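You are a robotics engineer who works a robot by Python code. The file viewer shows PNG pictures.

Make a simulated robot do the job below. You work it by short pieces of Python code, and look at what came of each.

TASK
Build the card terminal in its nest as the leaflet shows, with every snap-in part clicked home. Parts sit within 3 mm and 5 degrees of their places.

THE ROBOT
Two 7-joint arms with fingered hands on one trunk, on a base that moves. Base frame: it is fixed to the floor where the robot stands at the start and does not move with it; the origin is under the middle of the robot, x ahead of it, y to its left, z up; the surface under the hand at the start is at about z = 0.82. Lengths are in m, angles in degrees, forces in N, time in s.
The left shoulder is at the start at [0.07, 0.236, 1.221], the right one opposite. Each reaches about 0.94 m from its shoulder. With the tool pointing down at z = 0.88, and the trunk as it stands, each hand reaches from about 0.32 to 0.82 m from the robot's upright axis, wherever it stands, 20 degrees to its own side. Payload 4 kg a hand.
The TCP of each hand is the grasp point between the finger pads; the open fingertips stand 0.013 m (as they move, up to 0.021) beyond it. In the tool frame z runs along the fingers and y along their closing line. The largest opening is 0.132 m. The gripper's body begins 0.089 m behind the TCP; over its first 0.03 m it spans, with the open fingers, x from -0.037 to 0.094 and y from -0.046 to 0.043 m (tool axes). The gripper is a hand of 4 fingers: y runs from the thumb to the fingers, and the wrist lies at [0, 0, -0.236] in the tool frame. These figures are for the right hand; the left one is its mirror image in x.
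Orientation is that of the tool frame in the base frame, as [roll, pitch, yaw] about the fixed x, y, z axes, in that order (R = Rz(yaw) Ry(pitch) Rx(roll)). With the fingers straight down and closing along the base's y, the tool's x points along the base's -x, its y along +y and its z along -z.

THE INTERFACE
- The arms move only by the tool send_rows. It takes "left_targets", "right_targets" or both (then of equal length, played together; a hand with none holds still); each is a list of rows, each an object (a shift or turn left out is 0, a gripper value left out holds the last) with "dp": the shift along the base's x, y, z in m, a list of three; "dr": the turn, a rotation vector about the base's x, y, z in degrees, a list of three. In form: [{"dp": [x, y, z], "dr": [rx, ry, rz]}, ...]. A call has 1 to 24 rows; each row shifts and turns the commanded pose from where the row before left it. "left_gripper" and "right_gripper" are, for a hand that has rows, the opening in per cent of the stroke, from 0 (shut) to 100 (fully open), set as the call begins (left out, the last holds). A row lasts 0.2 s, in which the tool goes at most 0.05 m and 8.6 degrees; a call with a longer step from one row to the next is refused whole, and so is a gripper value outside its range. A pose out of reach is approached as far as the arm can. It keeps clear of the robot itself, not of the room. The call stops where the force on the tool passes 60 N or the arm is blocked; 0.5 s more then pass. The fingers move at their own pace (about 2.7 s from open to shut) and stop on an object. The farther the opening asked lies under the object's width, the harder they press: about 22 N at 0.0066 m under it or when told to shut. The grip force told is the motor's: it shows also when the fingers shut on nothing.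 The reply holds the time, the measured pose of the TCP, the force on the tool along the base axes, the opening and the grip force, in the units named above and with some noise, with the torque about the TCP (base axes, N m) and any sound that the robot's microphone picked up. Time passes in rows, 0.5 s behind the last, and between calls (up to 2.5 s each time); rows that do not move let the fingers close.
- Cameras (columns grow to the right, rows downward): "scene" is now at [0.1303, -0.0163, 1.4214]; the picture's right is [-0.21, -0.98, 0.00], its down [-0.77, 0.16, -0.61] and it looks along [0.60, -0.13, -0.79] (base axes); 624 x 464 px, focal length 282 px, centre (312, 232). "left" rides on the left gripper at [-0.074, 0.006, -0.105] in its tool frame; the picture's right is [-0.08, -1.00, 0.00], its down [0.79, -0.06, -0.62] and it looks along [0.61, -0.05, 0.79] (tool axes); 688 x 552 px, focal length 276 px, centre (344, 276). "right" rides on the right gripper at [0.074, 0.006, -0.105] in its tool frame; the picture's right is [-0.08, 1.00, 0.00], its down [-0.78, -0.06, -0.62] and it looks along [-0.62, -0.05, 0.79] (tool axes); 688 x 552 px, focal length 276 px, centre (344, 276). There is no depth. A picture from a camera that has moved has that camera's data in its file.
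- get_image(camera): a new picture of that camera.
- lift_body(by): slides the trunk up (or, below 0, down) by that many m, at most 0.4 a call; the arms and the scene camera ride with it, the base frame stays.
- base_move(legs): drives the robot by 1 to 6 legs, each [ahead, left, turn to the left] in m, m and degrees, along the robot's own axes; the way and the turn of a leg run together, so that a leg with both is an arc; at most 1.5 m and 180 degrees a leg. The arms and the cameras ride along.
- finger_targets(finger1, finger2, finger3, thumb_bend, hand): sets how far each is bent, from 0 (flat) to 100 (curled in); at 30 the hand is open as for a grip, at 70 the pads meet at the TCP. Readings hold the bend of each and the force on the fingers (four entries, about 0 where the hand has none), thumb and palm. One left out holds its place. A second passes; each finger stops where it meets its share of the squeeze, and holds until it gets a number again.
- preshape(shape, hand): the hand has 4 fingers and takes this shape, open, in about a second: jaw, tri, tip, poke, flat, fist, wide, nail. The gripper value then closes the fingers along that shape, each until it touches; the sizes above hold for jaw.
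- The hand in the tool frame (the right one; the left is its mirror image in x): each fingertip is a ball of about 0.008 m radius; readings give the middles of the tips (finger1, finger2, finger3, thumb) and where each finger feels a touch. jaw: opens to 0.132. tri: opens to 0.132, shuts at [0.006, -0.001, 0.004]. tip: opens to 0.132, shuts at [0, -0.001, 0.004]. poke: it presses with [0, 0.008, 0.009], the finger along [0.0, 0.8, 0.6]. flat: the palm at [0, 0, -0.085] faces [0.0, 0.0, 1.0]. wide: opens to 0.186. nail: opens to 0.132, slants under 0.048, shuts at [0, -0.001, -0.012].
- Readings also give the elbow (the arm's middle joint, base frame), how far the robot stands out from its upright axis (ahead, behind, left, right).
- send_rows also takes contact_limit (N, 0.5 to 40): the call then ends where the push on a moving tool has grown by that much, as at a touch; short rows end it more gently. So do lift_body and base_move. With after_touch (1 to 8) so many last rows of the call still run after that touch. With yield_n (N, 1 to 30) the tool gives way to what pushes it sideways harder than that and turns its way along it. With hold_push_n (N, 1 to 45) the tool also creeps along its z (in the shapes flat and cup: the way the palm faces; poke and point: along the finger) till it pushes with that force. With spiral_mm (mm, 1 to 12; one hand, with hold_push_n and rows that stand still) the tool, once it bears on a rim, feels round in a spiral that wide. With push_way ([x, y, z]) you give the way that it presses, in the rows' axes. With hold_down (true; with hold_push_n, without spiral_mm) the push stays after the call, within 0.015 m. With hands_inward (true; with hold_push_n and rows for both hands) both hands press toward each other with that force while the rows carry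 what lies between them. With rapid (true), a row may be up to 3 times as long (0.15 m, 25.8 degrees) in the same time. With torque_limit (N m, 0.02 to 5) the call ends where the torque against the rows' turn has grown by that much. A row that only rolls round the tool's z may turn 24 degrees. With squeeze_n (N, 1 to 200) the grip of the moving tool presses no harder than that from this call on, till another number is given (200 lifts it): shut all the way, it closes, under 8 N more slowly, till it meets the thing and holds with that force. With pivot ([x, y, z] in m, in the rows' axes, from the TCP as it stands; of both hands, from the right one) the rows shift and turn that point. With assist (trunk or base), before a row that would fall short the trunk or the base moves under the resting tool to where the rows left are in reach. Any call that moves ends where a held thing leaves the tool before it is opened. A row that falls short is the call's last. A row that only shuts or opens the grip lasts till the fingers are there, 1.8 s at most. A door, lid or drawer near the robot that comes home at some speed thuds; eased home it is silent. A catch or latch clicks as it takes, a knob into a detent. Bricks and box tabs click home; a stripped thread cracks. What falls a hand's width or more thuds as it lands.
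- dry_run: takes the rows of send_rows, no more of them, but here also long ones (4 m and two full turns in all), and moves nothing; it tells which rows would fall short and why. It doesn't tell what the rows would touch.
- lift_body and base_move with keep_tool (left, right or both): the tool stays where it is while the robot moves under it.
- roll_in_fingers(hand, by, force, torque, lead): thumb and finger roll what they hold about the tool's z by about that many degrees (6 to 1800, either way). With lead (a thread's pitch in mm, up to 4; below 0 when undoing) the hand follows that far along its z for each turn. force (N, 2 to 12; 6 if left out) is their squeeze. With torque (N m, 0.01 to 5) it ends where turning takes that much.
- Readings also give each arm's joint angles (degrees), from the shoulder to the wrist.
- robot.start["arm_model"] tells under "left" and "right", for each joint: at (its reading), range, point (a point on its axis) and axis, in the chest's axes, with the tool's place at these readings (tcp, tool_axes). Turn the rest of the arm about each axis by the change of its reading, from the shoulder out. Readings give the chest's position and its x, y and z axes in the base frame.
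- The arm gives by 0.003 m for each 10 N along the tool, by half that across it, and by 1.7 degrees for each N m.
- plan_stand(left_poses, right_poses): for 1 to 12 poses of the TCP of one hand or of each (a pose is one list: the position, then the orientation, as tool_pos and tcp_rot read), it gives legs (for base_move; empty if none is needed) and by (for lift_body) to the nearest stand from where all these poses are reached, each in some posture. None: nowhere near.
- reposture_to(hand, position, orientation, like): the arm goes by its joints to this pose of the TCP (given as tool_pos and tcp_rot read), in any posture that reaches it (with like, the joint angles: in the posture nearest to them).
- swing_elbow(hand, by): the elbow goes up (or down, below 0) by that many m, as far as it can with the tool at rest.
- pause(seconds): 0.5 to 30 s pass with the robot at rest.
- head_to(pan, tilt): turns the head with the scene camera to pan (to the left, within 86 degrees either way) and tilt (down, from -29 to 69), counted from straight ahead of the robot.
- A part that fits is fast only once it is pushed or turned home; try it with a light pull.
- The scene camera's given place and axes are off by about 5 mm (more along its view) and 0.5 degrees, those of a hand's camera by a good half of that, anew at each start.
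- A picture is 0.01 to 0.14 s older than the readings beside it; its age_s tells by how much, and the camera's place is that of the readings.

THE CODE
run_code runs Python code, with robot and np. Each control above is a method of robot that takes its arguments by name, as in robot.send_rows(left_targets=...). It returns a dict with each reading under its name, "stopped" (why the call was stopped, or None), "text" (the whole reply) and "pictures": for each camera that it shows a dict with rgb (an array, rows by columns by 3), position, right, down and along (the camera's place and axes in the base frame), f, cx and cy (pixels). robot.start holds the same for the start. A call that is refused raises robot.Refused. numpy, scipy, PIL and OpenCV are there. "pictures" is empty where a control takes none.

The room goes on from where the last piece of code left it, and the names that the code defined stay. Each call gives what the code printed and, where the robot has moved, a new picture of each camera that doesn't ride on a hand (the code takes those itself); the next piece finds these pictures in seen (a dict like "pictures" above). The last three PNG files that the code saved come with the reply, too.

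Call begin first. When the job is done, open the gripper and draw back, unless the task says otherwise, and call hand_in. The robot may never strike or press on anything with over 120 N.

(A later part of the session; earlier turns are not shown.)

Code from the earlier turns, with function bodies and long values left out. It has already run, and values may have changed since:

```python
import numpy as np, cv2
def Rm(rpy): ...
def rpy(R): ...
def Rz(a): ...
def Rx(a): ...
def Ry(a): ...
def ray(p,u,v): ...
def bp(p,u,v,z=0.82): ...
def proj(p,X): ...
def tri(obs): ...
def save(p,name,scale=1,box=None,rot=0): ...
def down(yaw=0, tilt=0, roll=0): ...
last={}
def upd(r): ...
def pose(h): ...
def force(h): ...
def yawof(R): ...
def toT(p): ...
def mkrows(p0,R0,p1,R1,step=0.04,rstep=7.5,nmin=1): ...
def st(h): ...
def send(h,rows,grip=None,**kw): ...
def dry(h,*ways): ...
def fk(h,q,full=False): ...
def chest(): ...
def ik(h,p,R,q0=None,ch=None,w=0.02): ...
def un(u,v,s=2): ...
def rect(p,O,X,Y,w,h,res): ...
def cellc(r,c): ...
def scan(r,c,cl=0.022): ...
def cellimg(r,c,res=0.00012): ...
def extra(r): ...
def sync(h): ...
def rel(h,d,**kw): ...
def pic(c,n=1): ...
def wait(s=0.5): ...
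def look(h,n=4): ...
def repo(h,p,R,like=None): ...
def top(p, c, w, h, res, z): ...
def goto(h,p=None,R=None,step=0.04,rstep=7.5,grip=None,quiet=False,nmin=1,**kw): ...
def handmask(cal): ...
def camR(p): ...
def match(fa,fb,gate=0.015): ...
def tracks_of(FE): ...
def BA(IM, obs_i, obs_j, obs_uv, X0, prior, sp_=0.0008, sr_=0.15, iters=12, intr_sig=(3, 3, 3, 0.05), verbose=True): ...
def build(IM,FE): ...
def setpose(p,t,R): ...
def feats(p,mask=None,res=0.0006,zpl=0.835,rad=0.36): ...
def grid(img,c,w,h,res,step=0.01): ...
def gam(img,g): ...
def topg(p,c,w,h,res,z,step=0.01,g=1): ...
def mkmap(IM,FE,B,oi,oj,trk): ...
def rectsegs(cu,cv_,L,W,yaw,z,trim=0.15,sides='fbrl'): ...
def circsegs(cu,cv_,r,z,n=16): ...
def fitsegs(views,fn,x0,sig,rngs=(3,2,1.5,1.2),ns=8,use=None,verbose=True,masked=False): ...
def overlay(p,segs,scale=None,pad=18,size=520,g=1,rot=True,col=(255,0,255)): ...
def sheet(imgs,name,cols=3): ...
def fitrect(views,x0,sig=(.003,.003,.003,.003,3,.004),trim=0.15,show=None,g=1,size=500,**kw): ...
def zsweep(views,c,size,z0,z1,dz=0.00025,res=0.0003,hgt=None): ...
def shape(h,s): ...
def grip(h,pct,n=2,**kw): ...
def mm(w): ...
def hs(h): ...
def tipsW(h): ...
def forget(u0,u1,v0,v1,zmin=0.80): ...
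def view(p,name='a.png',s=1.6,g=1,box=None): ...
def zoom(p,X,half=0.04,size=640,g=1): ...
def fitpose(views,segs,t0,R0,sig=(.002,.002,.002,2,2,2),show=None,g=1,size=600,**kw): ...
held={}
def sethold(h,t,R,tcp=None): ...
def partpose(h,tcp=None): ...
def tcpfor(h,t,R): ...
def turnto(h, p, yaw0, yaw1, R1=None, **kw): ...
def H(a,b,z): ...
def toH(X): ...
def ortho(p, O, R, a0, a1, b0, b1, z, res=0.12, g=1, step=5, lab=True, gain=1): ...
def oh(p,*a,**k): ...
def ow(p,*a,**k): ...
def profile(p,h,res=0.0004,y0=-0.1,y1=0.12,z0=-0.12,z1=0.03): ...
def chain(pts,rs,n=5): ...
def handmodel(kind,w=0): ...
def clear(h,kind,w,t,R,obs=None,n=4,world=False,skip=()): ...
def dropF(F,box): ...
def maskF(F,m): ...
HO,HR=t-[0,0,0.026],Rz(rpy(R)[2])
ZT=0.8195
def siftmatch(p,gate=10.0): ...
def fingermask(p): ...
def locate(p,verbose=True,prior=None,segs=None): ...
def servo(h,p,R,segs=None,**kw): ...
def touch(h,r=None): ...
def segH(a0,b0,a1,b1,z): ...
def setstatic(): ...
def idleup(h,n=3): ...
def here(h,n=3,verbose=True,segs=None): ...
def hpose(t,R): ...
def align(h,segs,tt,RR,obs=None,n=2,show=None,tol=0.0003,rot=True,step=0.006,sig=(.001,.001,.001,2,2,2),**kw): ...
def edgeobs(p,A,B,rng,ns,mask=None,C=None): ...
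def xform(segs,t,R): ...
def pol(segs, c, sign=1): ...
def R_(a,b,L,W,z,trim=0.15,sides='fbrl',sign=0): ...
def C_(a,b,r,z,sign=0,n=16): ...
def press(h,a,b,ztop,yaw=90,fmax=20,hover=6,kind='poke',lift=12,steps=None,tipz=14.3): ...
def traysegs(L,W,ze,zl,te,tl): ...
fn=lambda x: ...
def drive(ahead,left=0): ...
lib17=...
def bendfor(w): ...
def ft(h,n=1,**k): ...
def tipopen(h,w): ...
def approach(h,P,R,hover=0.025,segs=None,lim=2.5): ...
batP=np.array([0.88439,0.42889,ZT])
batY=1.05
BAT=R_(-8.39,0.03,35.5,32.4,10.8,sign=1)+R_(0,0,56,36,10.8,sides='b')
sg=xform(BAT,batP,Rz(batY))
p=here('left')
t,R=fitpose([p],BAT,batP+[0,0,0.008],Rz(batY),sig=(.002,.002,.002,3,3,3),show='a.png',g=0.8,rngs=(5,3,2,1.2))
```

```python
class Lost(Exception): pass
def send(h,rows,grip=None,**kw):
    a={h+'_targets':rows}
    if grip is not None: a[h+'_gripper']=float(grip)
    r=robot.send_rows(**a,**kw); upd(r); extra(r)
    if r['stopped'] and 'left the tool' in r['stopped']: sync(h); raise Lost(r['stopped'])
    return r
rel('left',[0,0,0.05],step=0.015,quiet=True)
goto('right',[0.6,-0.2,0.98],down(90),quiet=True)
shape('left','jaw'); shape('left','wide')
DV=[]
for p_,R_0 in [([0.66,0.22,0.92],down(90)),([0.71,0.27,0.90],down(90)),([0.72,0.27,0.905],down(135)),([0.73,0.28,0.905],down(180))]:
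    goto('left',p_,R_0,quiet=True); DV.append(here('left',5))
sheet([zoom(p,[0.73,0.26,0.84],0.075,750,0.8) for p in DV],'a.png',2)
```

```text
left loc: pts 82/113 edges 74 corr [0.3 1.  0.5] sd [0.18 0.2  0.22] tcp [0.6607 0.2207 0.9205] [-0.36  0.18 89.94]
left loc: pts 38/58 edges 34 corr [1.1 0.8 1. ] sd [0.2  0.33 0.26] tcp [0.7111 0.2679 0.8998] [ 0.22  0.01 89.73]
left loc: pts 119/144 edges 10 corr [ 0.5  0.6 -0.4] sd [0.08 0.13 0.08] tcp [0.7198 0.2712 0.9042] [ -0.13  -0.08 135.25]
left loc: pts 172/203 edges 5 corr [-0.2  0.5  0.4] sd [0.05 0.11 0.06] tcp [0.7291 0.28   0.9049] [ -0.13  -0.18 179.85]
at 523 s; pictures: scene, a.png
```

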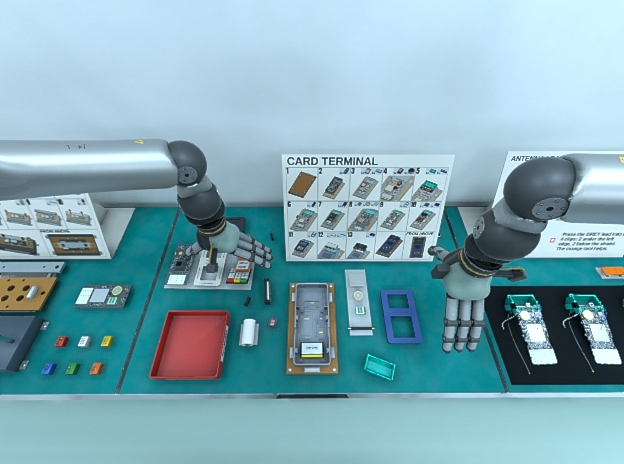

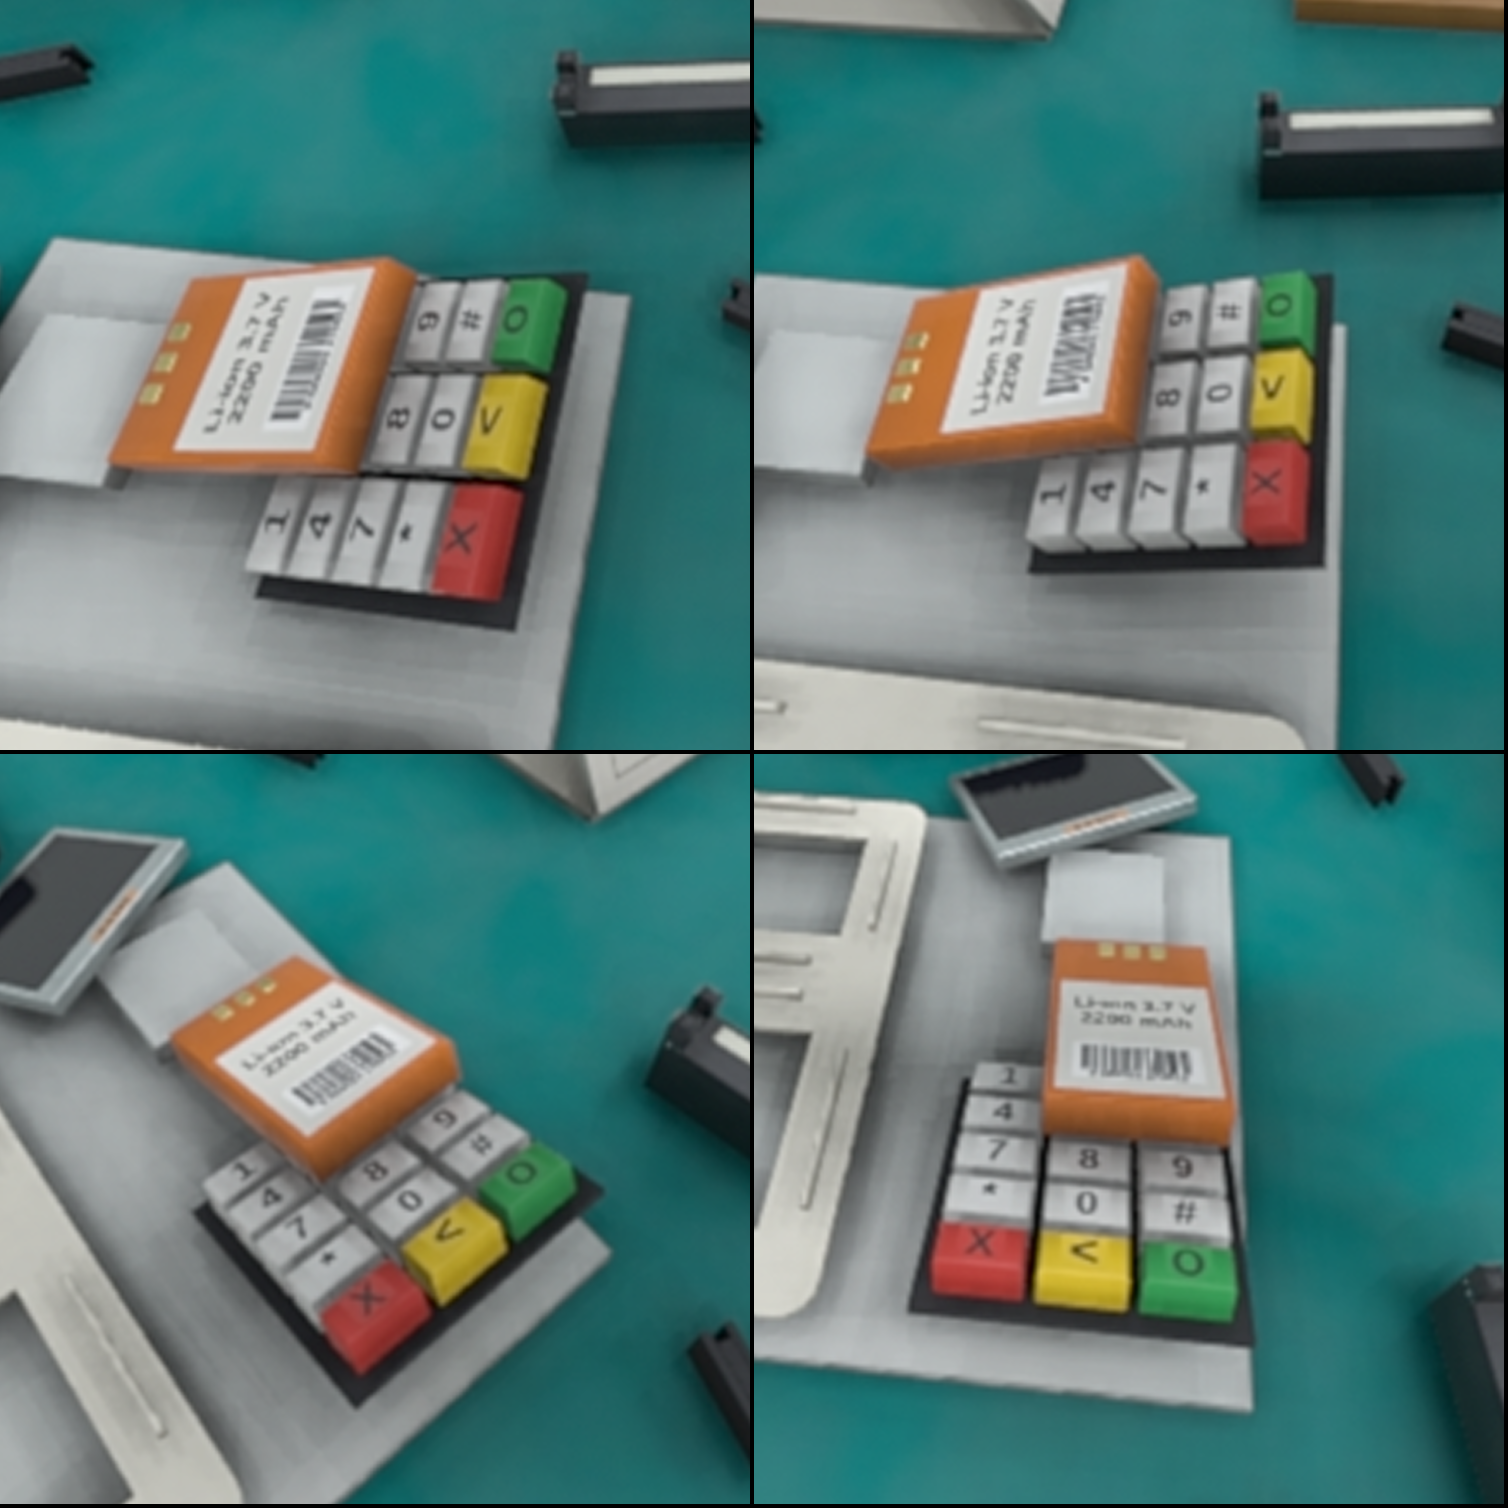

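```python
for p_,R_0 in [([0.83,0.29,0.90],down(180)),([0.84,0.27,0.90],down(135)),([0.83,0.24,0.90],down(90)),([0.80,0.30,0.90],down(225))]:
    goto('left',p_,R_0,quiet=True); DV.append(here('left',5))
sheet([zoom(p,[0.845,0.28,0.83],0.07,600,0.7) for p in DV[4:]],'a.png',2)
sheet([ow(p,680,940,220,380,830,res=0.3,g=0.8) for p in (DV[3],DV[4],DV[6])],'b.png',3)
```

```text
left loc: pts 53/64 edges 0 corr [1.1 0.7 0.6] sd [0.09 0.16 0.13] tcp [0.8304 0.2897 0.9004] [  0.38   0.2  179.78]
left loc: pts 1/6 edges 8 corr [ 0.4 -0.1 -0.5] sd [0.28 0.46 0.45] tcp [0.84   0.2707 0.899 ] [ -0.3   -0.2  135.31]
left loc: pts 2/37 edges 12 corr [ 0.9  0.1 -0.7] sd [0.44 0.54 0.59] tcp [0.8298 0.2397 0.9005] [ 0.19  0.09 90.01]
left loc: pts 96/108 edges 0 corr [-0.9  0.6 -0.4] sd [0.13 0.27 0.27] tcp [0.7993 0.3004 0.9004] [  -0.09    0.2  -135.18]
at 535 s; pictures: scene, a.png, b.png
```

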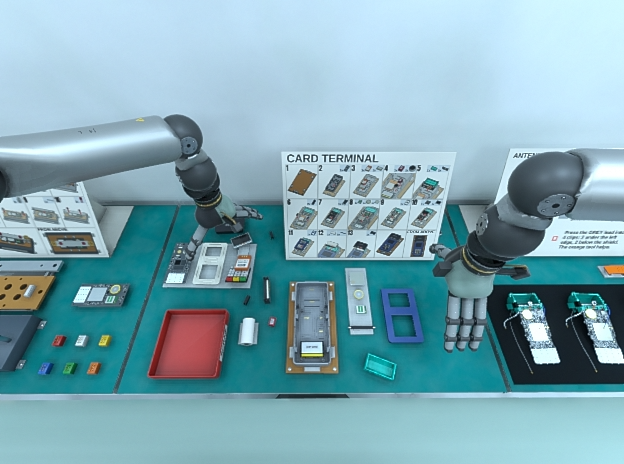

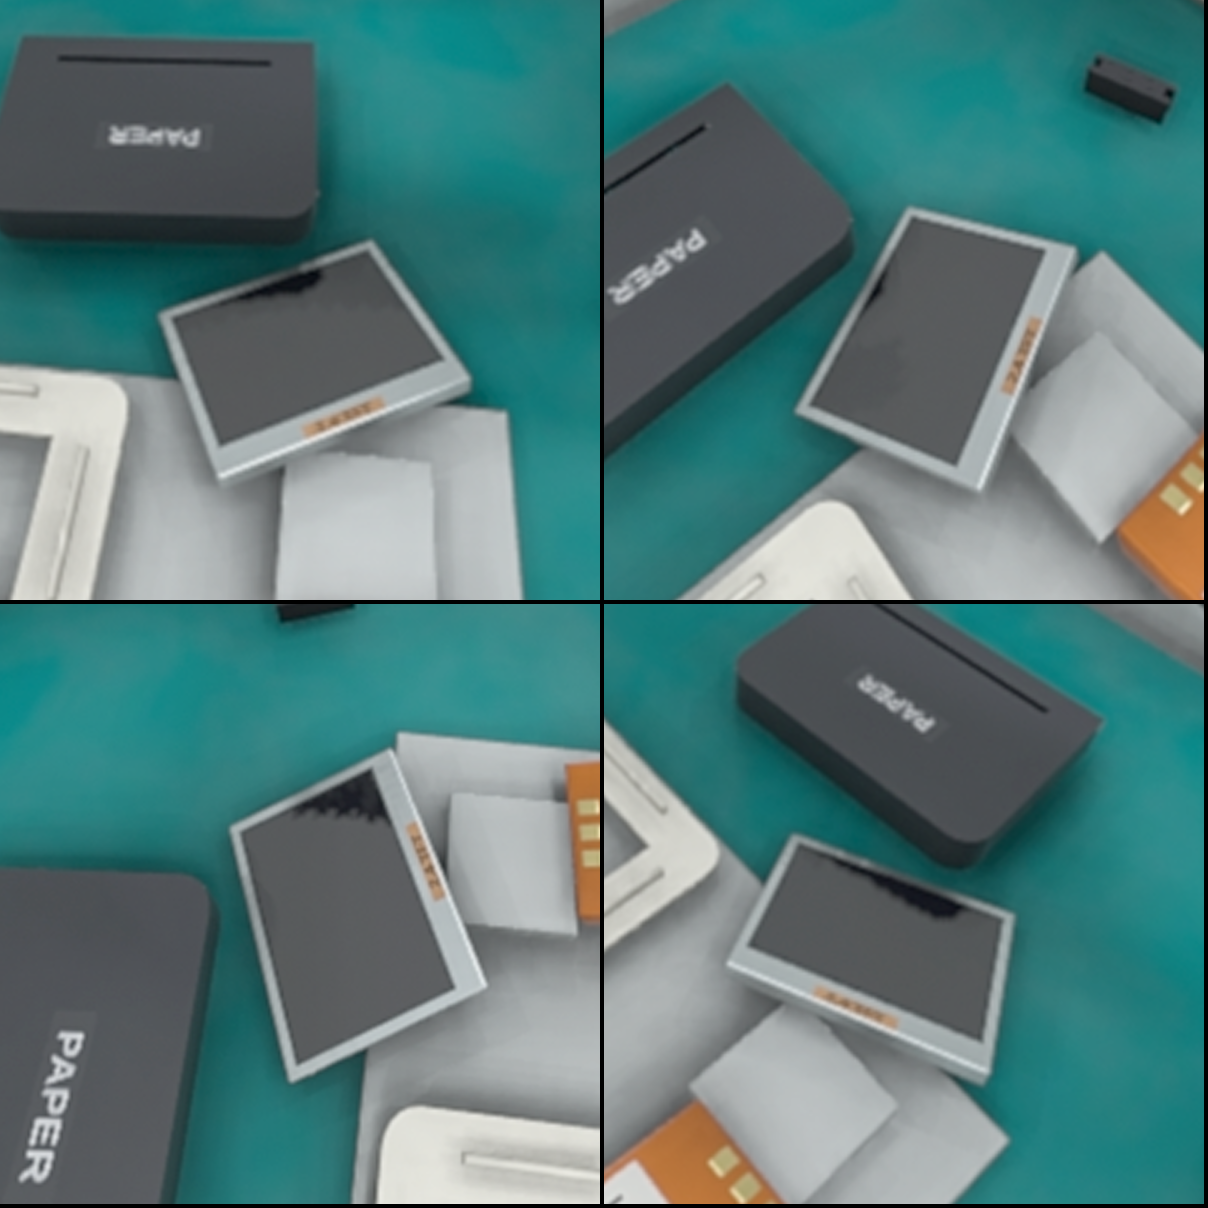

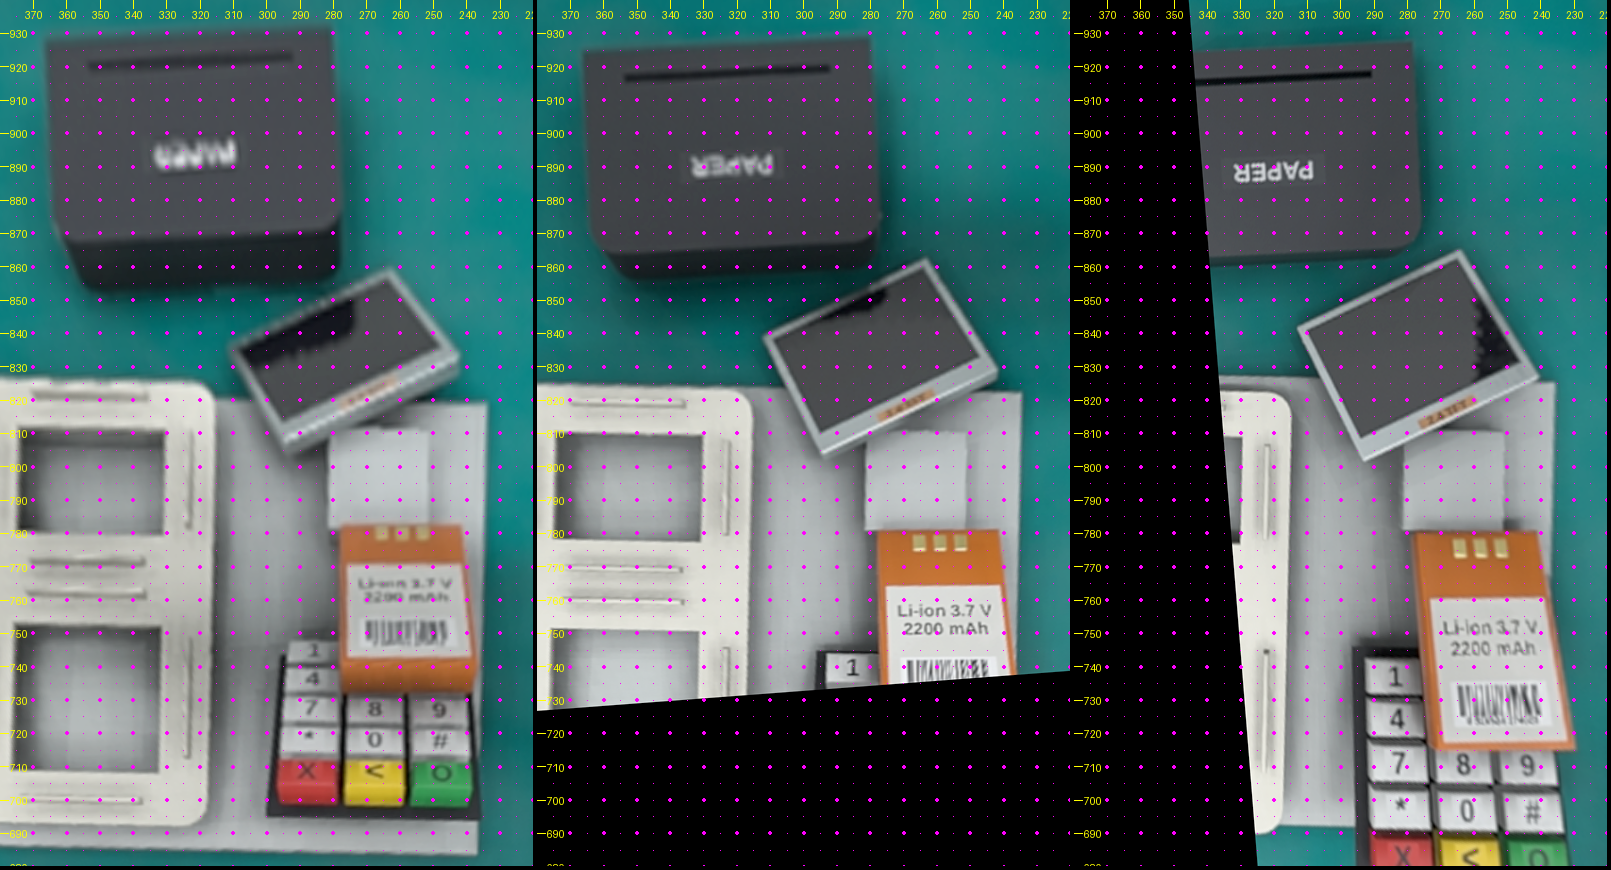

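```python
forget(0.68,0.87,0.23,0.305,0.8235)
R0_=Rz(1.0)@Ry(21.5); t0_=np.array([0.7545,0.2585,0.8405])-R0_@[0,0,0.0108]
t,R=fitpose([DV[i] for i in (0,1,2,3,6)],BAT,t0_,R0_,sig=(.003,.003,.003,4,4,4),show='a.png',g=0.8,size=400,rngs=(5,3,2,1.2))
batP,batR=t,R; c=t+R@[0,0,0.0054]; print('centre',c)
goto('left',[0.77,0.28,0.92],down(135),quiet=True); goto('left',[0.76,0.27,0.92],down(45),quiet=True)
tipopen('left',46); grip('left',mm(46),1,squeeze_n=12); ft('left',finger1=0,finger3=0)
sg=xform(BAT,batP,batR); yw=rpy(R)[2]
p,ok=approach('left',c+[0.001,0,0.0058],down(yw),segs=sg,hover=0.035)
view(p,'b.png',g=0.8)
```

```text
pose [0.7512 0.2594 0.8335] [ 0.69 22.98  0.56] moved [0.65 0.93 3.05] [ 0.61  1.49 -0.7 ]
centre [0.7533 0.2593 0.8385]
   bend [0.0, 56.0, 0.0, 56.0]
    left fingers w 0.1245 gf 0.0 ff [0.0, 0.0, 0.1, 0.0, 0.0, 0.0] tips [[-22.4, 104.1, -13.9], [-0.1, 29.7, 5.2], [23.0, 104.0, -13.3], [0.0, -33.8, 3.0]]
left loc: pts 14/22 edges 24 corr [ 0.3 -1.  -0.9] sd [0.13 0.12 0.17] tcp [0.755  0.2595 0.8796] [-0.12 -0.1   0.58]
approach ok True err [-0.31 -0.26  0.6 ] sd [0.12 0.1  0.12]
    left fingers w 0.1244 gf 0.0 ff [0.0, 0.1, 0.0, 0.0, 0.0, 0.0] tips [[-22.4, 104.1, -13.9], [-0.1, 29.7, 5.2], [23.0, 104.0, -13.3], [0.0, -33.8, 3.0]]
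at 554 s; pictures: scene, a.png, b.png
```

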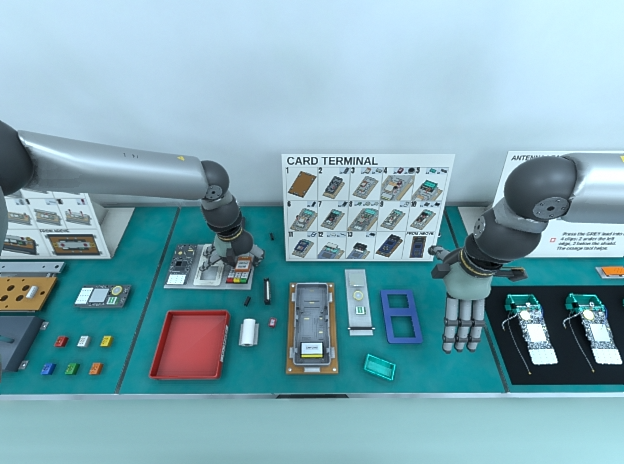

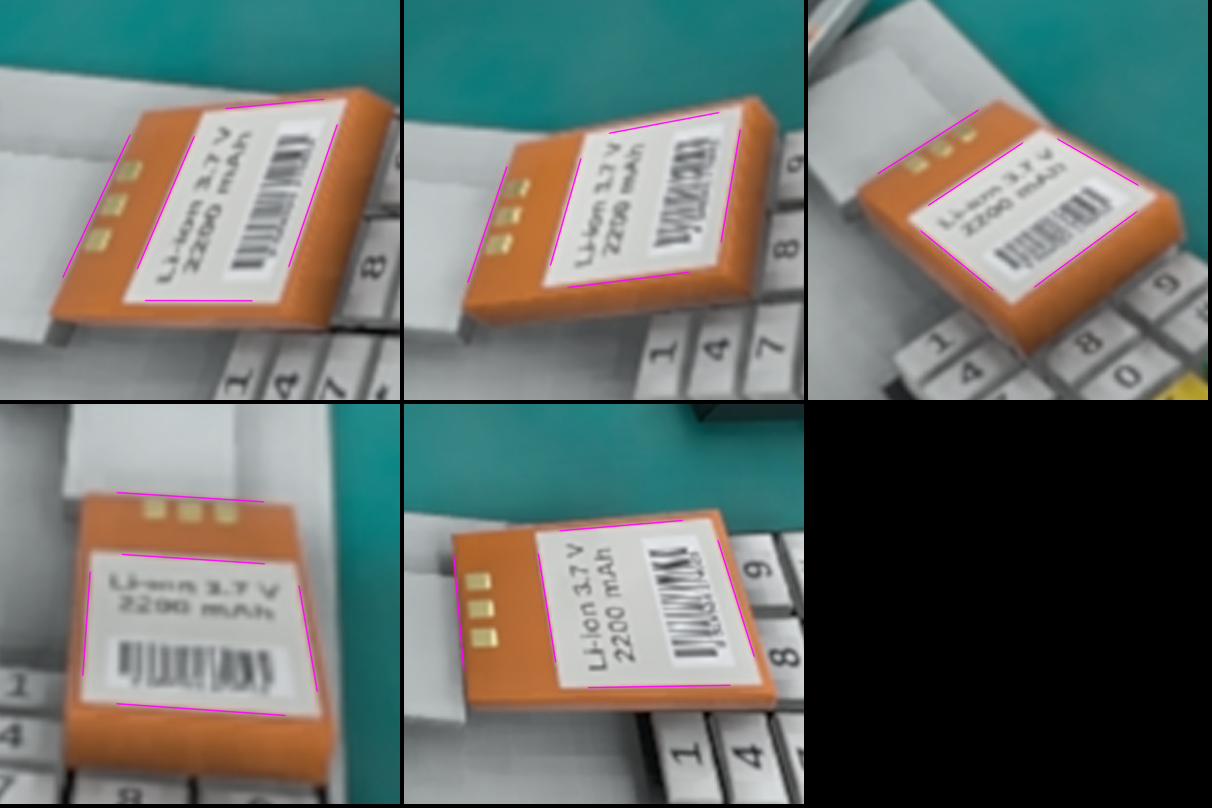

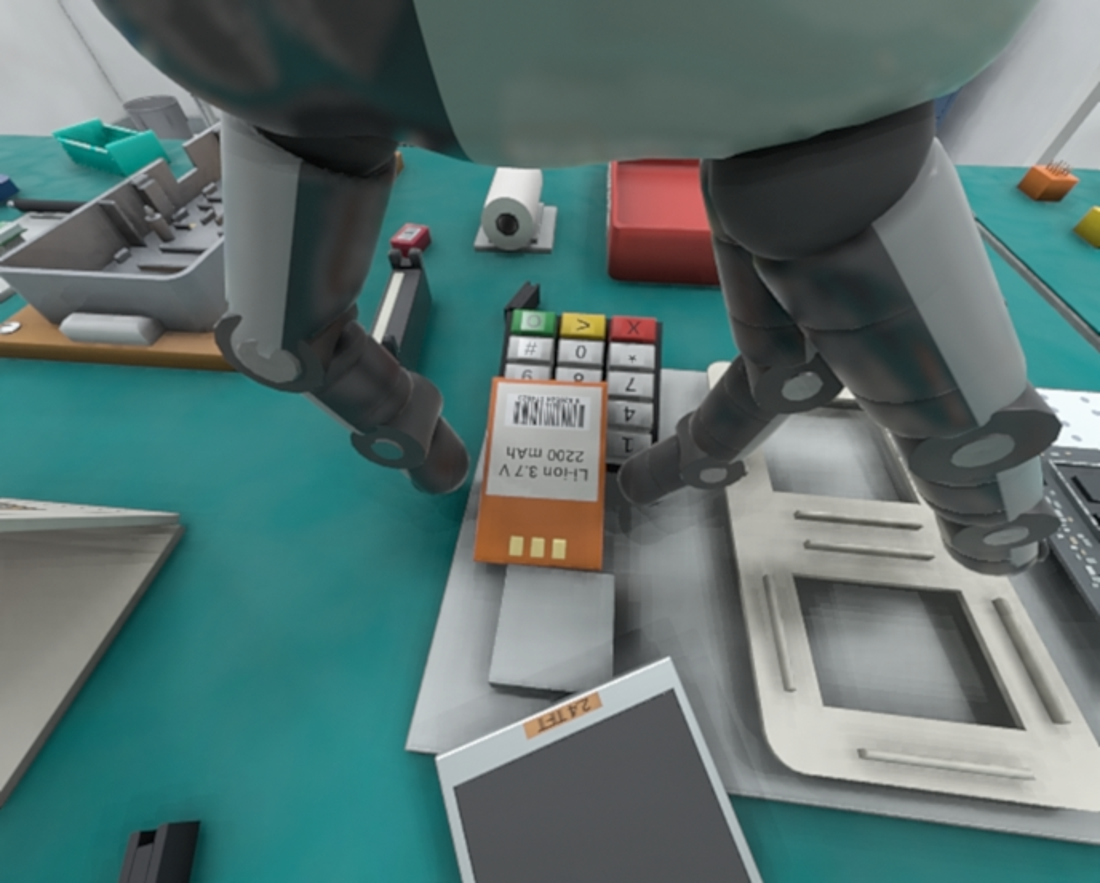

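```python
rel('left',[0,0,-0.0017],quiet=True,contact_limit=2)
ft('left',finger2=59,thumb_bend=59)
ft('left',finger2=68,thumb_bend=60.5); touch('left')
rel('left',[0,0,0.02],step=0.002); hs('left'); touch('left')
p=here('left')
t,R=fitpose([p],BAT,batP+[0,0,0.02],batR,sig=(.002,.002,.002,3,6,3),show='a.png',g=0.8,rngs=(6,4,3,2,1.2)); sethold('left',t,R); print(held['left'][0])
wait(4); hs('left'); touch('left'); p=here('left'); t,R=fitpose([p],BAT,*partpose('left'),sig=(.002,.002,.002,3,6,3)); sethold('left',t,R); print(held['left'][0])
view(p,'b.png',g=0.8)
```

```text
bend [0.0, 59.0, 0.0, 59.0]
    left fingers w 0.1196 gf 0.1 ff [0.1, 0.0, 0.0, 0.0, 0.0, 0.0] tips [[-22.4, 104.1, -13.9], [-0.1, 26.9, 5.1], [23.0, 104.0, -13.3], [-0.3, -27.8, 3.0]]
   bend [0.0, 59.0, 0.0, 61.0]
    left fingers w 0.118 gf 2.5 ff [0.0, 2.7, 0.1, 0.0, 2.6, 0.0] tips [[-22.4, 104.1, -13.9], [0.1, 24.0, 8.7], [23.0, 104.0, -13.3], [0.2, -25.9, 4.2]]
    ['left_mean force: [0.03, 0.0, 0.55]', 'left_touch: [-, [0.0003, 0.0179, 0.0086], -, [0.0005, -0.0182, 0.0036]]']
left t=558.5 pos [0.7534 0.2592 0.863 ] rot [-0.1 -0.1  0.6] F [-0.4 -0.1 -0.4] w 0.1177 gf 2.4 stop None
    left fingers w 0.1177 gf 2.4 ff [0.0, 2.4, 0.0, 0.0, 2.4, 0.1] tips [[-22.4, 104.1, -13.9], [0.2, 25.3, 7.7], [23.0, 104.0, -13.3], [0.2, -25.9, 4.2]]
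    ['left_touch: [-, [-0.0007, 0.0171, 0.0076], -, [0.0008, -0.0173, 0.0041]]']
left loc: pts 6/11 edges 19 corr [ 0.6 -0.3 -0.6] sd [0.16 0.28 0.18] tcp [0.7538 0.259  0.8623] [-0.11 -0.1   0.58]
pose [0.7515 0.2599 0.8525] [ 0.33 20.75 -0.7 ] moved [ 0.3   0.53 -0.99] [-0.33 -2.24 -1.12]
[0.0023 0.0009 0.0098]
    left fingers w 0.1177 gf 2.8 ff [0.1, 2.4, 0.0, 0.0, 2.4, 0.1] tips [[-22.4, 104.1, -13.9], [0.2, 25.3, 7.7], [23.0, 104.0, -13.3], [0.2, -25.9, 4.2]]
    ['left_mean force: [-0.07, 0.0, -0.39]', 'left_touch: [-, [-0.0003, 0.0179, 0.007], -, [-0.0002, -0.0177, 0.0039]]']
left loc: pts 6/13 edges 18 corr [ 0.6 -0.4 -0.5] sd [0.17 0.29 0.19] tcp [0.7537 0.259  0.8623] [-0.12 -0.1   0.58]
pose [0.7514 0.2598 0.8524] [ 0.32 20.8  -0.69] moved [-0.03 -0.   -0.03] [-0.01  0.05  0.01]
[0.0023 0.0009 0.0098]
at 564 s; pictures: scene, a.png, b.png
```

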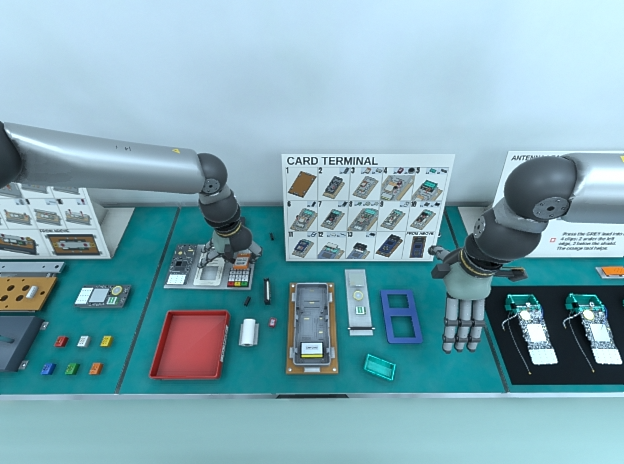

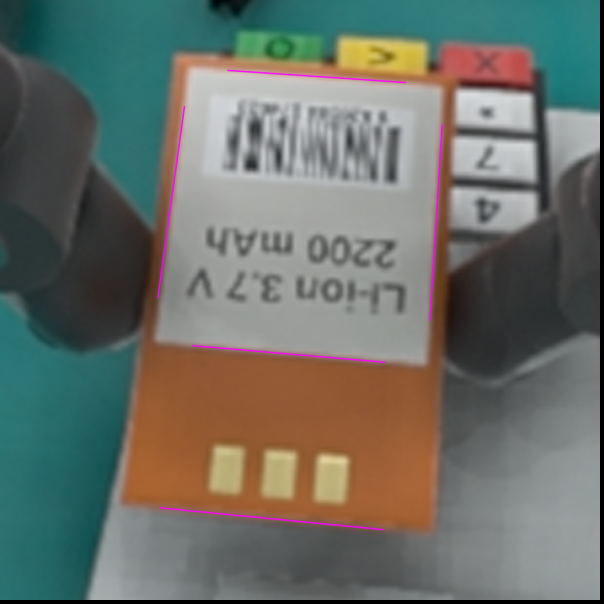

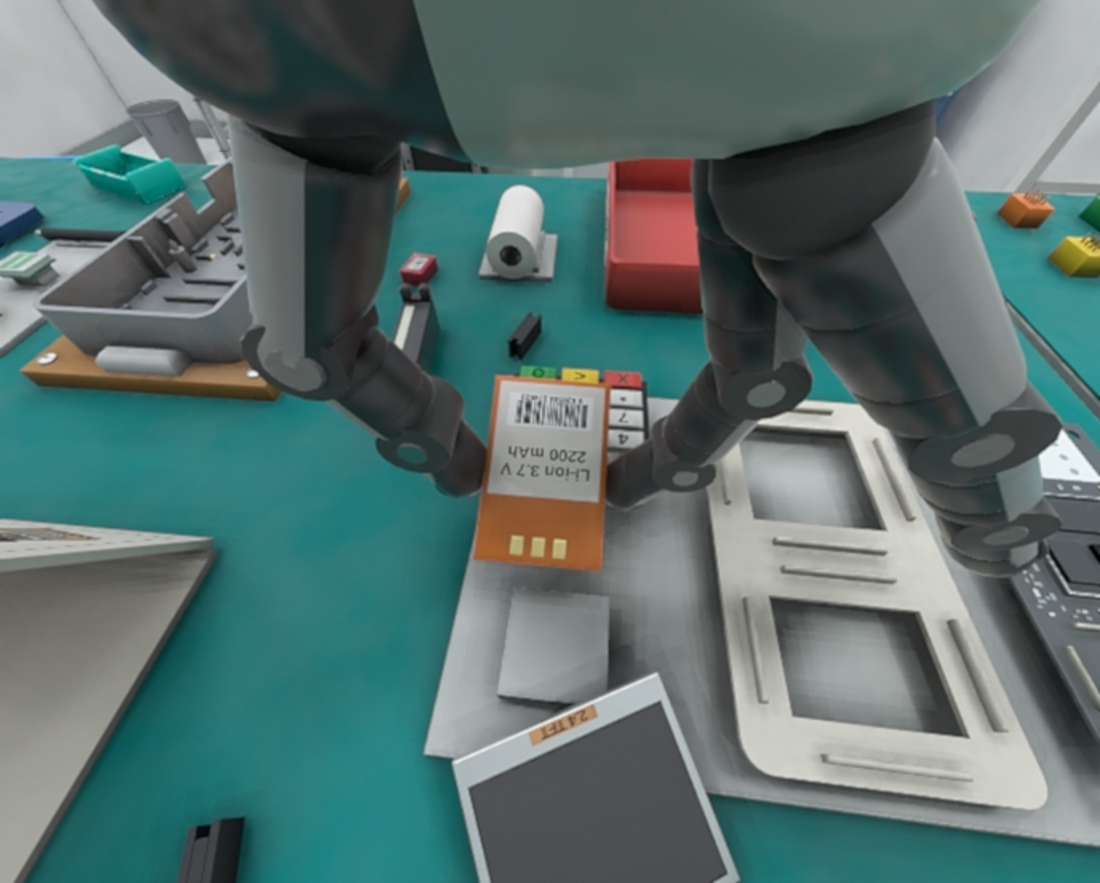

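```python
rel('left',[0.008,-0.045,0.0],step=0.004); print(last['left_joint angles'])
r=grip('left',0,8,squeeze_n=10); hs('left'); touch('left')
p=here('left'); t,R=fitpose([p],BAT,*partpose('left'),sig=(.002,.002,.002,3,6,3),rngs=(6,4,3,2,1.2),show='a.png',g=0.8); sethold('left',t,R); print(held['left'][0])
```

```text
left t=566.3 pos [0.7608 0.215  0.8634] rot [-0.1 -0.1  0.6] F [-0.1  0.5 -0.2] w 0.1177 gf 2.8 stop None
[90.6, 25.2, -122.1, 93.9, -58.0, -1.6, -111.4]
    left tip w 0.0236 gf 10.2 ff [0.0, 11.5, 0.0, 0.1, 11.5, 0.0] tips [[-22.9, 85.5, 1.3], [0.0, 22.4, 7.1], [22.7, 77.4, 3.6], [0.2, -25.9, 4.2]]
    ['left_mean force: [-0.05, 0.03, -0.45]', 'left_touch: [-, [0.0, 0.0173, 0.0078], -, [0.0001, -0.0198, 0.0036]]']
left loc: pts 2/7 edges 22 corr [ 0.9 -0.7 -0.4] sd [0.3  0.31 0.27] tcp [0.7616 0.2145 0.8631] [-0.11 -0.11  0.61]
pose [0.7601 0.2142 0.8549] [ 2.44 19.5  -0.2 ] moved [ 0.84 -1.11  1.63] [ 1.97 -1.3  -0.27]
[ 0.0015 -0.0002  0.0082]
at 569 s; pictures: scene, a.png
```

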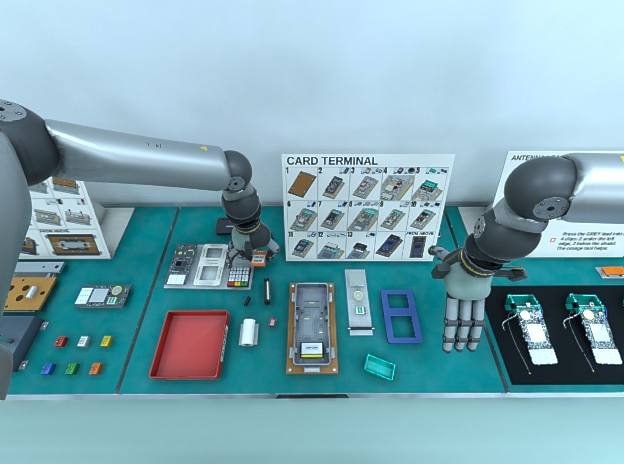

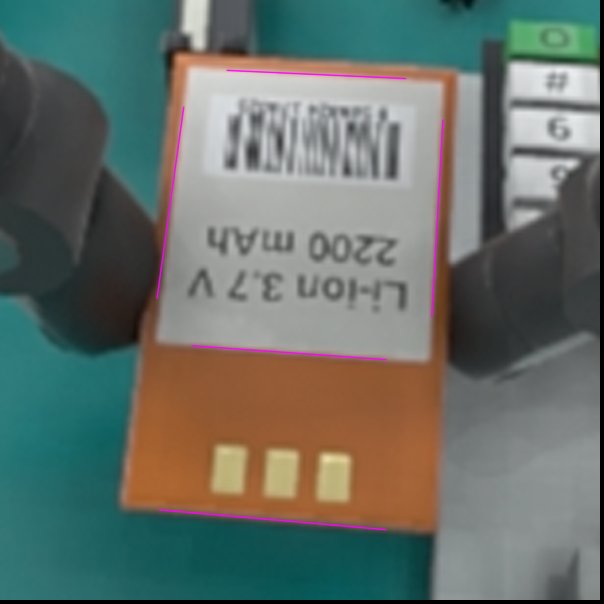

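```python
rel('left',[0,0,0.022],step=0.006,quiet=True)
goto('left',[0.885,0.445,0.885],down(0),step=0.015); hs('left')
idleup('left',3); hs('left')
r=goto('left',[0.885,0.445,0.842],down(0),step=0.004,contact_limit=2)
if r['ok']: r=goto('left',[0.885,0.445,0.832],down(0),step=0.001,contact_limit=1.5)
hs('left'); touch('left')
p=here('left'); t,R=fitpose([p],BAT,*partpose('left'),sig=(.002,.002,.002,3,6,3),rngs=(6,4,3,2,1.2),show='a.png',g=0.8)
```

```text
left t=574.3 pos [0.8861 0.4452 0.885 ] rot [0.3 0.3 0. ] F [ 1.  -0.6 -0.4] w 0.0247 gf 10.3 stop None
    left tip w 0.0247 gf 10.3 ff [0.0, 12.7, 0.0, 0.1, 12.7, 0.0] tips [[-22.8, 79.2, 2.3], [0.0, 22.4, 7.1], [22.9, 77.7, 3.4], [0.7, -25.3, 3.4]]
    left fingers w 0.1169 gf 9.3 ff [0.0, 9.6, 0.1, 0.0, 9.6, 0.1] tips [[-23.4, 102.9, -12.8], [0.5, 22.8, 7.3], [23.7, 104.1, -14.0], [0.7, -25.3, 3.4]]
left t=579.0 pos [0.8869 0.4448 0.8425] rot [0.3 0.3 0. ] F [ 1.1 -0.3 -1.4] w 0.1155 gf 9.9 stop None
   >> stopped in row 7 (left hand): the force on the tool changed by as much as was asked; the commanded pose now lies on the row's line, as far along as the tool got
left t=581.0 pos [0.8863 0.4457 0.8368] rot [0.4 0.2 0. ] F [-0.3  0.4  0.7] w 0.1155 gf 9.7 stop stopped in row 7 (left hand): the force on the tool changed by as much as was asked; the commanded pose now lies on the row's line, as far along as the tool got
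    left fingers w 0.1155 gf 9.7 ff [0.0, 9.7, 0.0, 0.0, 9.6, 0.0] tips [[-23.3, 102.4, -12.1], [0.5, 22.8, 7.3], [23.7, 104.1, -14.0], [0.7, -25.3, 3.4]]
    ['left_touch: [-, [0.0, 0.0186, 0.0079], -, [0.001, -0.0179, 0.0042]]']
left loc: pts 6/8 edges 0 corr [ 0.4 -0.7 -0. ] sd [0.53 0.28 0.4 ] tcp [0.8867 0.445  0.8368] [0.4 0.2 0. ]
pose [0.8878 0.4473 0.8323] [13.93 15.48 -0.97] moved [2.68 2.42 3.74] [10.39 -4.46 -3.66]
at 581 s; pictures: scene, a.png
```

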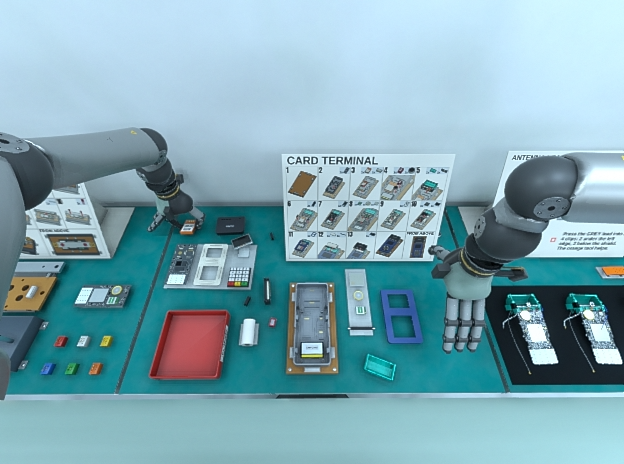

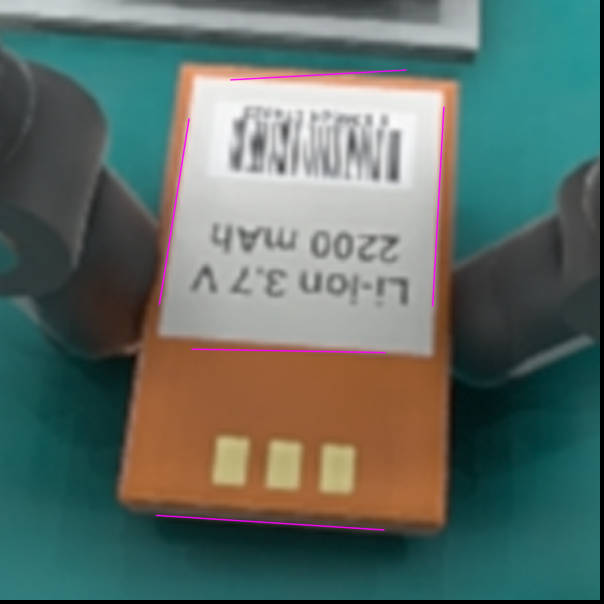

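```python
grip('left',mm(46),5); hs('left')
rel('left',[0,0,0.03],step=0.006,quiet=True)
goto('left',[0.87,0.44,0.885],down(20),quiet=True); p1=here('left')
goto('left',[0.875,0.435,0.885],down(90),quiet=True); tipopen('left',66); p2=here('left')
sheet([ow(p,845,925,410,480,830.3,res=0.15,g=0.9) for p in (p1,p2)],'b.png',3)
t,R=fitpose([p1,p2],BAT,np.array([0.886,0.445,ZT]),Rz(0),sig=(.003,.003,0,0,0,4),rngs=(8,5,3,2,1.2),show='a.png',g=0.8,size=450)
```

```text
left tip w 0.0457 gf 0.1 ff [0.0, 0.0, 0.0, 0.1, 0.0, 0.0] tips [[-23.3, 102.4, -12.1], [0.3, 32.7, 5.5], [23.7, 103.6, -13.2], [-0.2, -33.6, 3.8]]
left loc: pts 23/32 edges 0 corr [ 0.4 -1.6 -0.5] sd [0.42 0.19 0.44] tcp [0.8706 0.44   0.8849] [-0.01 -0.01 19.72]
left loc: pts 43/53 edges 0 corr [ 1.  -0.4  0.1] sd [0.21 0.17 0.3 ] tcp [0.8737 0.4356 0.8847] [ 0.1   0.1  90.01]
pose [0.8844 0.4442 0.8195] [0.   0.   1.02] moved [-1.58 -0.8   0.  ] [0.   0.   1.02]
at 591 s; pictures: scene, b.png, a.png
```

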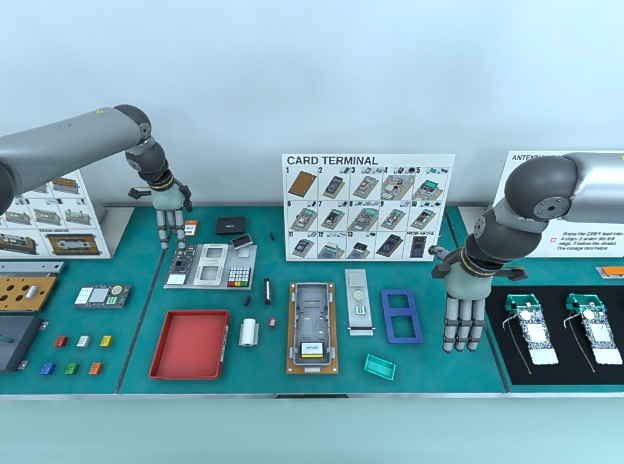

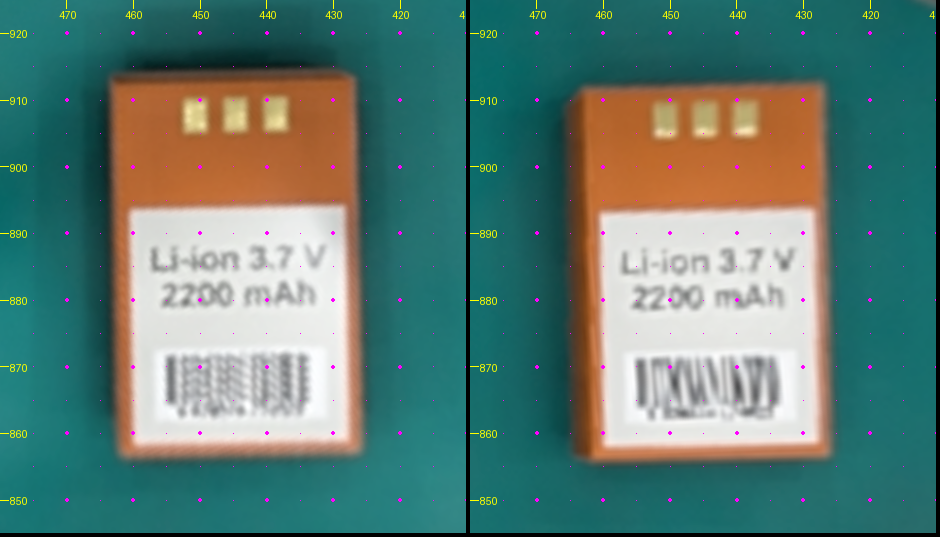

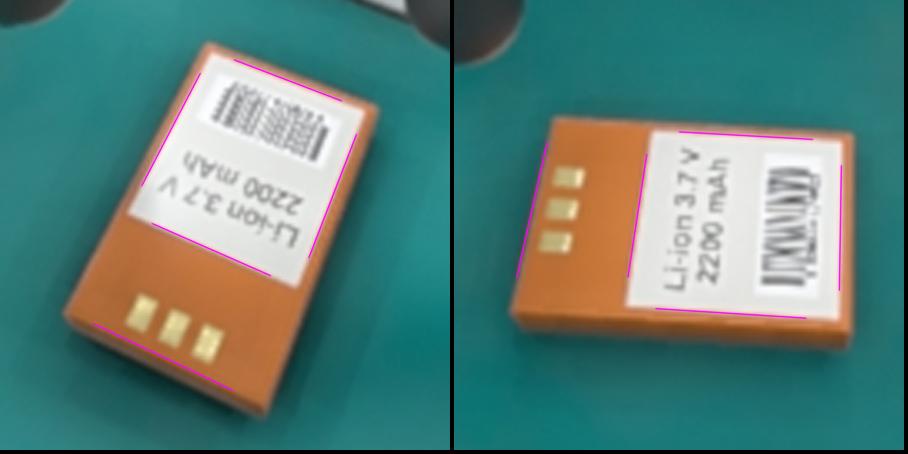

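```python
batP=t.copy(); batY=rpy(R)[2]; sg=xform(BAT,batP,Rz(batY))
tipopen('left',63); ft('left',finger1=0,finger3=0)
Rg=down(90+batY,0,1.0)
p,ok=approach('left',batP+[0,0,0.0175],Rg,segs=sg)
r=goto('left',batP+[0,0,0.0125],Rg,step=0.0007,contact_limit=1.5); hs('left'); touch('left')
p=here('left',segs=sg); print((p['true'][0]-batP)*1e3)
ft('left',finger2=53,thumb_bend=52.5)
ft('left',finger2=57,thumb_bend=54.5); touch('left')
rel('left',[0,0,0.019],step=0.003); hs('left'); touch('left')
r=grip('left',0,6,squeeze_n=10); hs('left'); touch('left')
rel('left',[0,0,0.003],quiet=True)
for k in range(2):
    p=here('left',3,False); t,R=fitpose([p],BAT,*( (batP+[0,0,0.021],Rz(batY)) if k==0 else partpose('left')),sig=(.002,.002,.002,3,3,3),rngs=(6,4,3,2,1.2),show='a.png',g=0.8); sethold('left',t,R); print(held['left'][0]); wait(4); hs('left'); touch('left')
```

```text
bend [1.0, 51.0, 0.0, 51.0]
    left fingers w 0.1299 gf 0.0 ff [0.0, 0.1, 0.0, 0.0, 0.1, 0.0] tips [[-22.5, 101.3, -11.4], [0.0, 38.8, 4.7], [23.2, 103.8, -13.0], [-0.1, -41.3, 4.1]]
left loc: pts 21/29 edges 18 corr [ 0.4 -0.6  0.1] sd [0.11 0.12 0.16] tcp [0.8847 0.4447 0.8614] [ 1.19  0.01 91.09]
approach ok True err [-0.47  0.32  0.55] sd [0.09 0.13 0.16]
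    left fingers w 0.1299 gf 0.1 ff [0.0, 0.1, 0.1, 0.1, 0.1, 0.1] tips [[-22.5, 101.3, -11.4], [0.0, 38.8, 4.7], [23.2, 103.8, -13.0], [-0.1, -41.3, 4.1]]
   >> stopped in row 7 (left hand): the force on the tool changed by as much as was asked; the commanded pose now lies on the row's line, as far along as the tool got
left t=601.7 pos [0.8842 0.4439 0.8337] rot [ 0.6  0.  91.1] F [-1.2  0.3  1.5] w 0.1299 gf 0.8 stop stopped in row 7 (left hand): the force on the tool changed by as much as was asked; the commanded pose now lies on the row's line, as far along as the tool got
    left fingers w 0.1299 gf 0.8 ff [0.0, 0.0, 0.0, 0.1, 1.0, 0.1] tips [[-22.5, 101.3, -11.4], [0.0, 38.8, 4.7], [23.2, 103.8, -13.0], [-0.1, -41.3, 4.1]]
    ['left_touch: [-, -, -, [-0.0004, -0.0467, 0.0138]]']
left loc: pts 6/12 edges 18 corr [0.1 0.6 0.5] sd [0.1  0.13 0.16] tcp [0.8843 0.4444 0.8342] [ 0.6  0.  91.1]
[-0.089   0.2334 14.7438]
   bend [1.0, 53.0, 0.0, 51.0]
    left fingers w 0.1299 gf 0.1 ff [0.1, 0.0, 0.0, 0.0, 0.1, 0.0] tips [[-22.5, 101.3, -11.4], [0.2, 36.9, 5.0], [23.2, 103.8, -13.0], [-0.8, -40.3, 3.8]]
   bend [1.0, 54.0, 0.0, 55.0]
    left fingers w 0.1233 gf 5.1 ff [0.0, 5.2, 0.1, 0.1, 5.7, 0.1] tips [[-22.5, 101.3, -11.4], [0.2, 34.7, 4.9], [23.2, 103.8, -13.0], [-0.3, -34.3, 3.4]]
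    ['left_mean force: [0.0, 0.12, 0.48]', 'left_touch: [-, [0.0, 0.0294, 0.0049], -, [-0.0001, -0.0274, 0.0033]]']
left t=606.5 pos [0.8835 0.4429 0.8548] rot [ 0.7  0.  91. ] F [ 0.3 -0.  -0.4] w 0.1227 gf 5.4 stop None
    left fingers w 0.1227 gf 5.4 ff [0.0, 5.0, 0.1, 0.1, 5.0, 0.0] tips [[-23.2, 102.0, -11.5], [0.1, 35.1, 7.3], [23.2, 103.8, -13.0], [-0.3, -34.3, 3.4]]
    ['left_touch: [-, [-0.0001, 0.0304, 0.0046], -, [-0.0003, -0.0259, 0.0032]]']
    left tip w 0.0507 gf 10.2 ff [0.0, 9.2, 0.0, 0.0, 9.1, 0.1] tips [[-23.3, 81.1, 2.1], [-0.3, 34.2, 4.9], [23.0, 80.6, 2.8], [-0.3, -34.3, 3.4]]
    ['left_mean force: [0.12, -0.02, -0.56]', 'left_touch: [-, [0.0006, 0.0292, 0.0052], -, [0.0001, -0.0272, 0.0039]]']
pose [0.882  0.4434 0.8416] [ 0.01 -1.25  1.33] moved [-2.39 -0.84  1.06] [ 0.03 -1.25  0.31]
[0.0002 0.0016 0.0146]
    left tip w 0.0506 gf 9.8 ff [0.0, 8.9, 0.1, 0.0, 8.8, 0.0] tips [[-23.7, 79.1, 4.1], [-0.3, 34.2, 4.9], [22.7, 77.9, 3.7], [-0.3, -34.3, 3.4]]
    ['left_mean force: [-0.09, -0.04, -0.35]', 'left_touch: [-, [0.0002, 0.0285, 0.0051], -, [0.0002, -0.0273, 0.0035]]']
pose [0.882  0.4433 0.8416] [ 0.01 -1.24  1.31] moved [-0. -0. -0.] [ 0.    0.01 -0.02]
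[0.0002 0.0016 0.0146]
    left tip w 0.0507 gf 9.6 ff [0.0, 9.7, 0.1, 0.1, 9.6, 0.0] tips [[-22.8, 78.0, 3.7], [-0.3, 34.2, 4.9], [22.7, 77.9, 3.7], [-0.1, -32.7, 2.6]]
    ['left_mean force: [0.1, 0.04, -0.45]', 'left_touch: [-, [0.0002, 0.0298, 0.0046], -, [-0.0004, -0.0263, 0.0027]]']
at 618 s; pictures: scene, a.png
```

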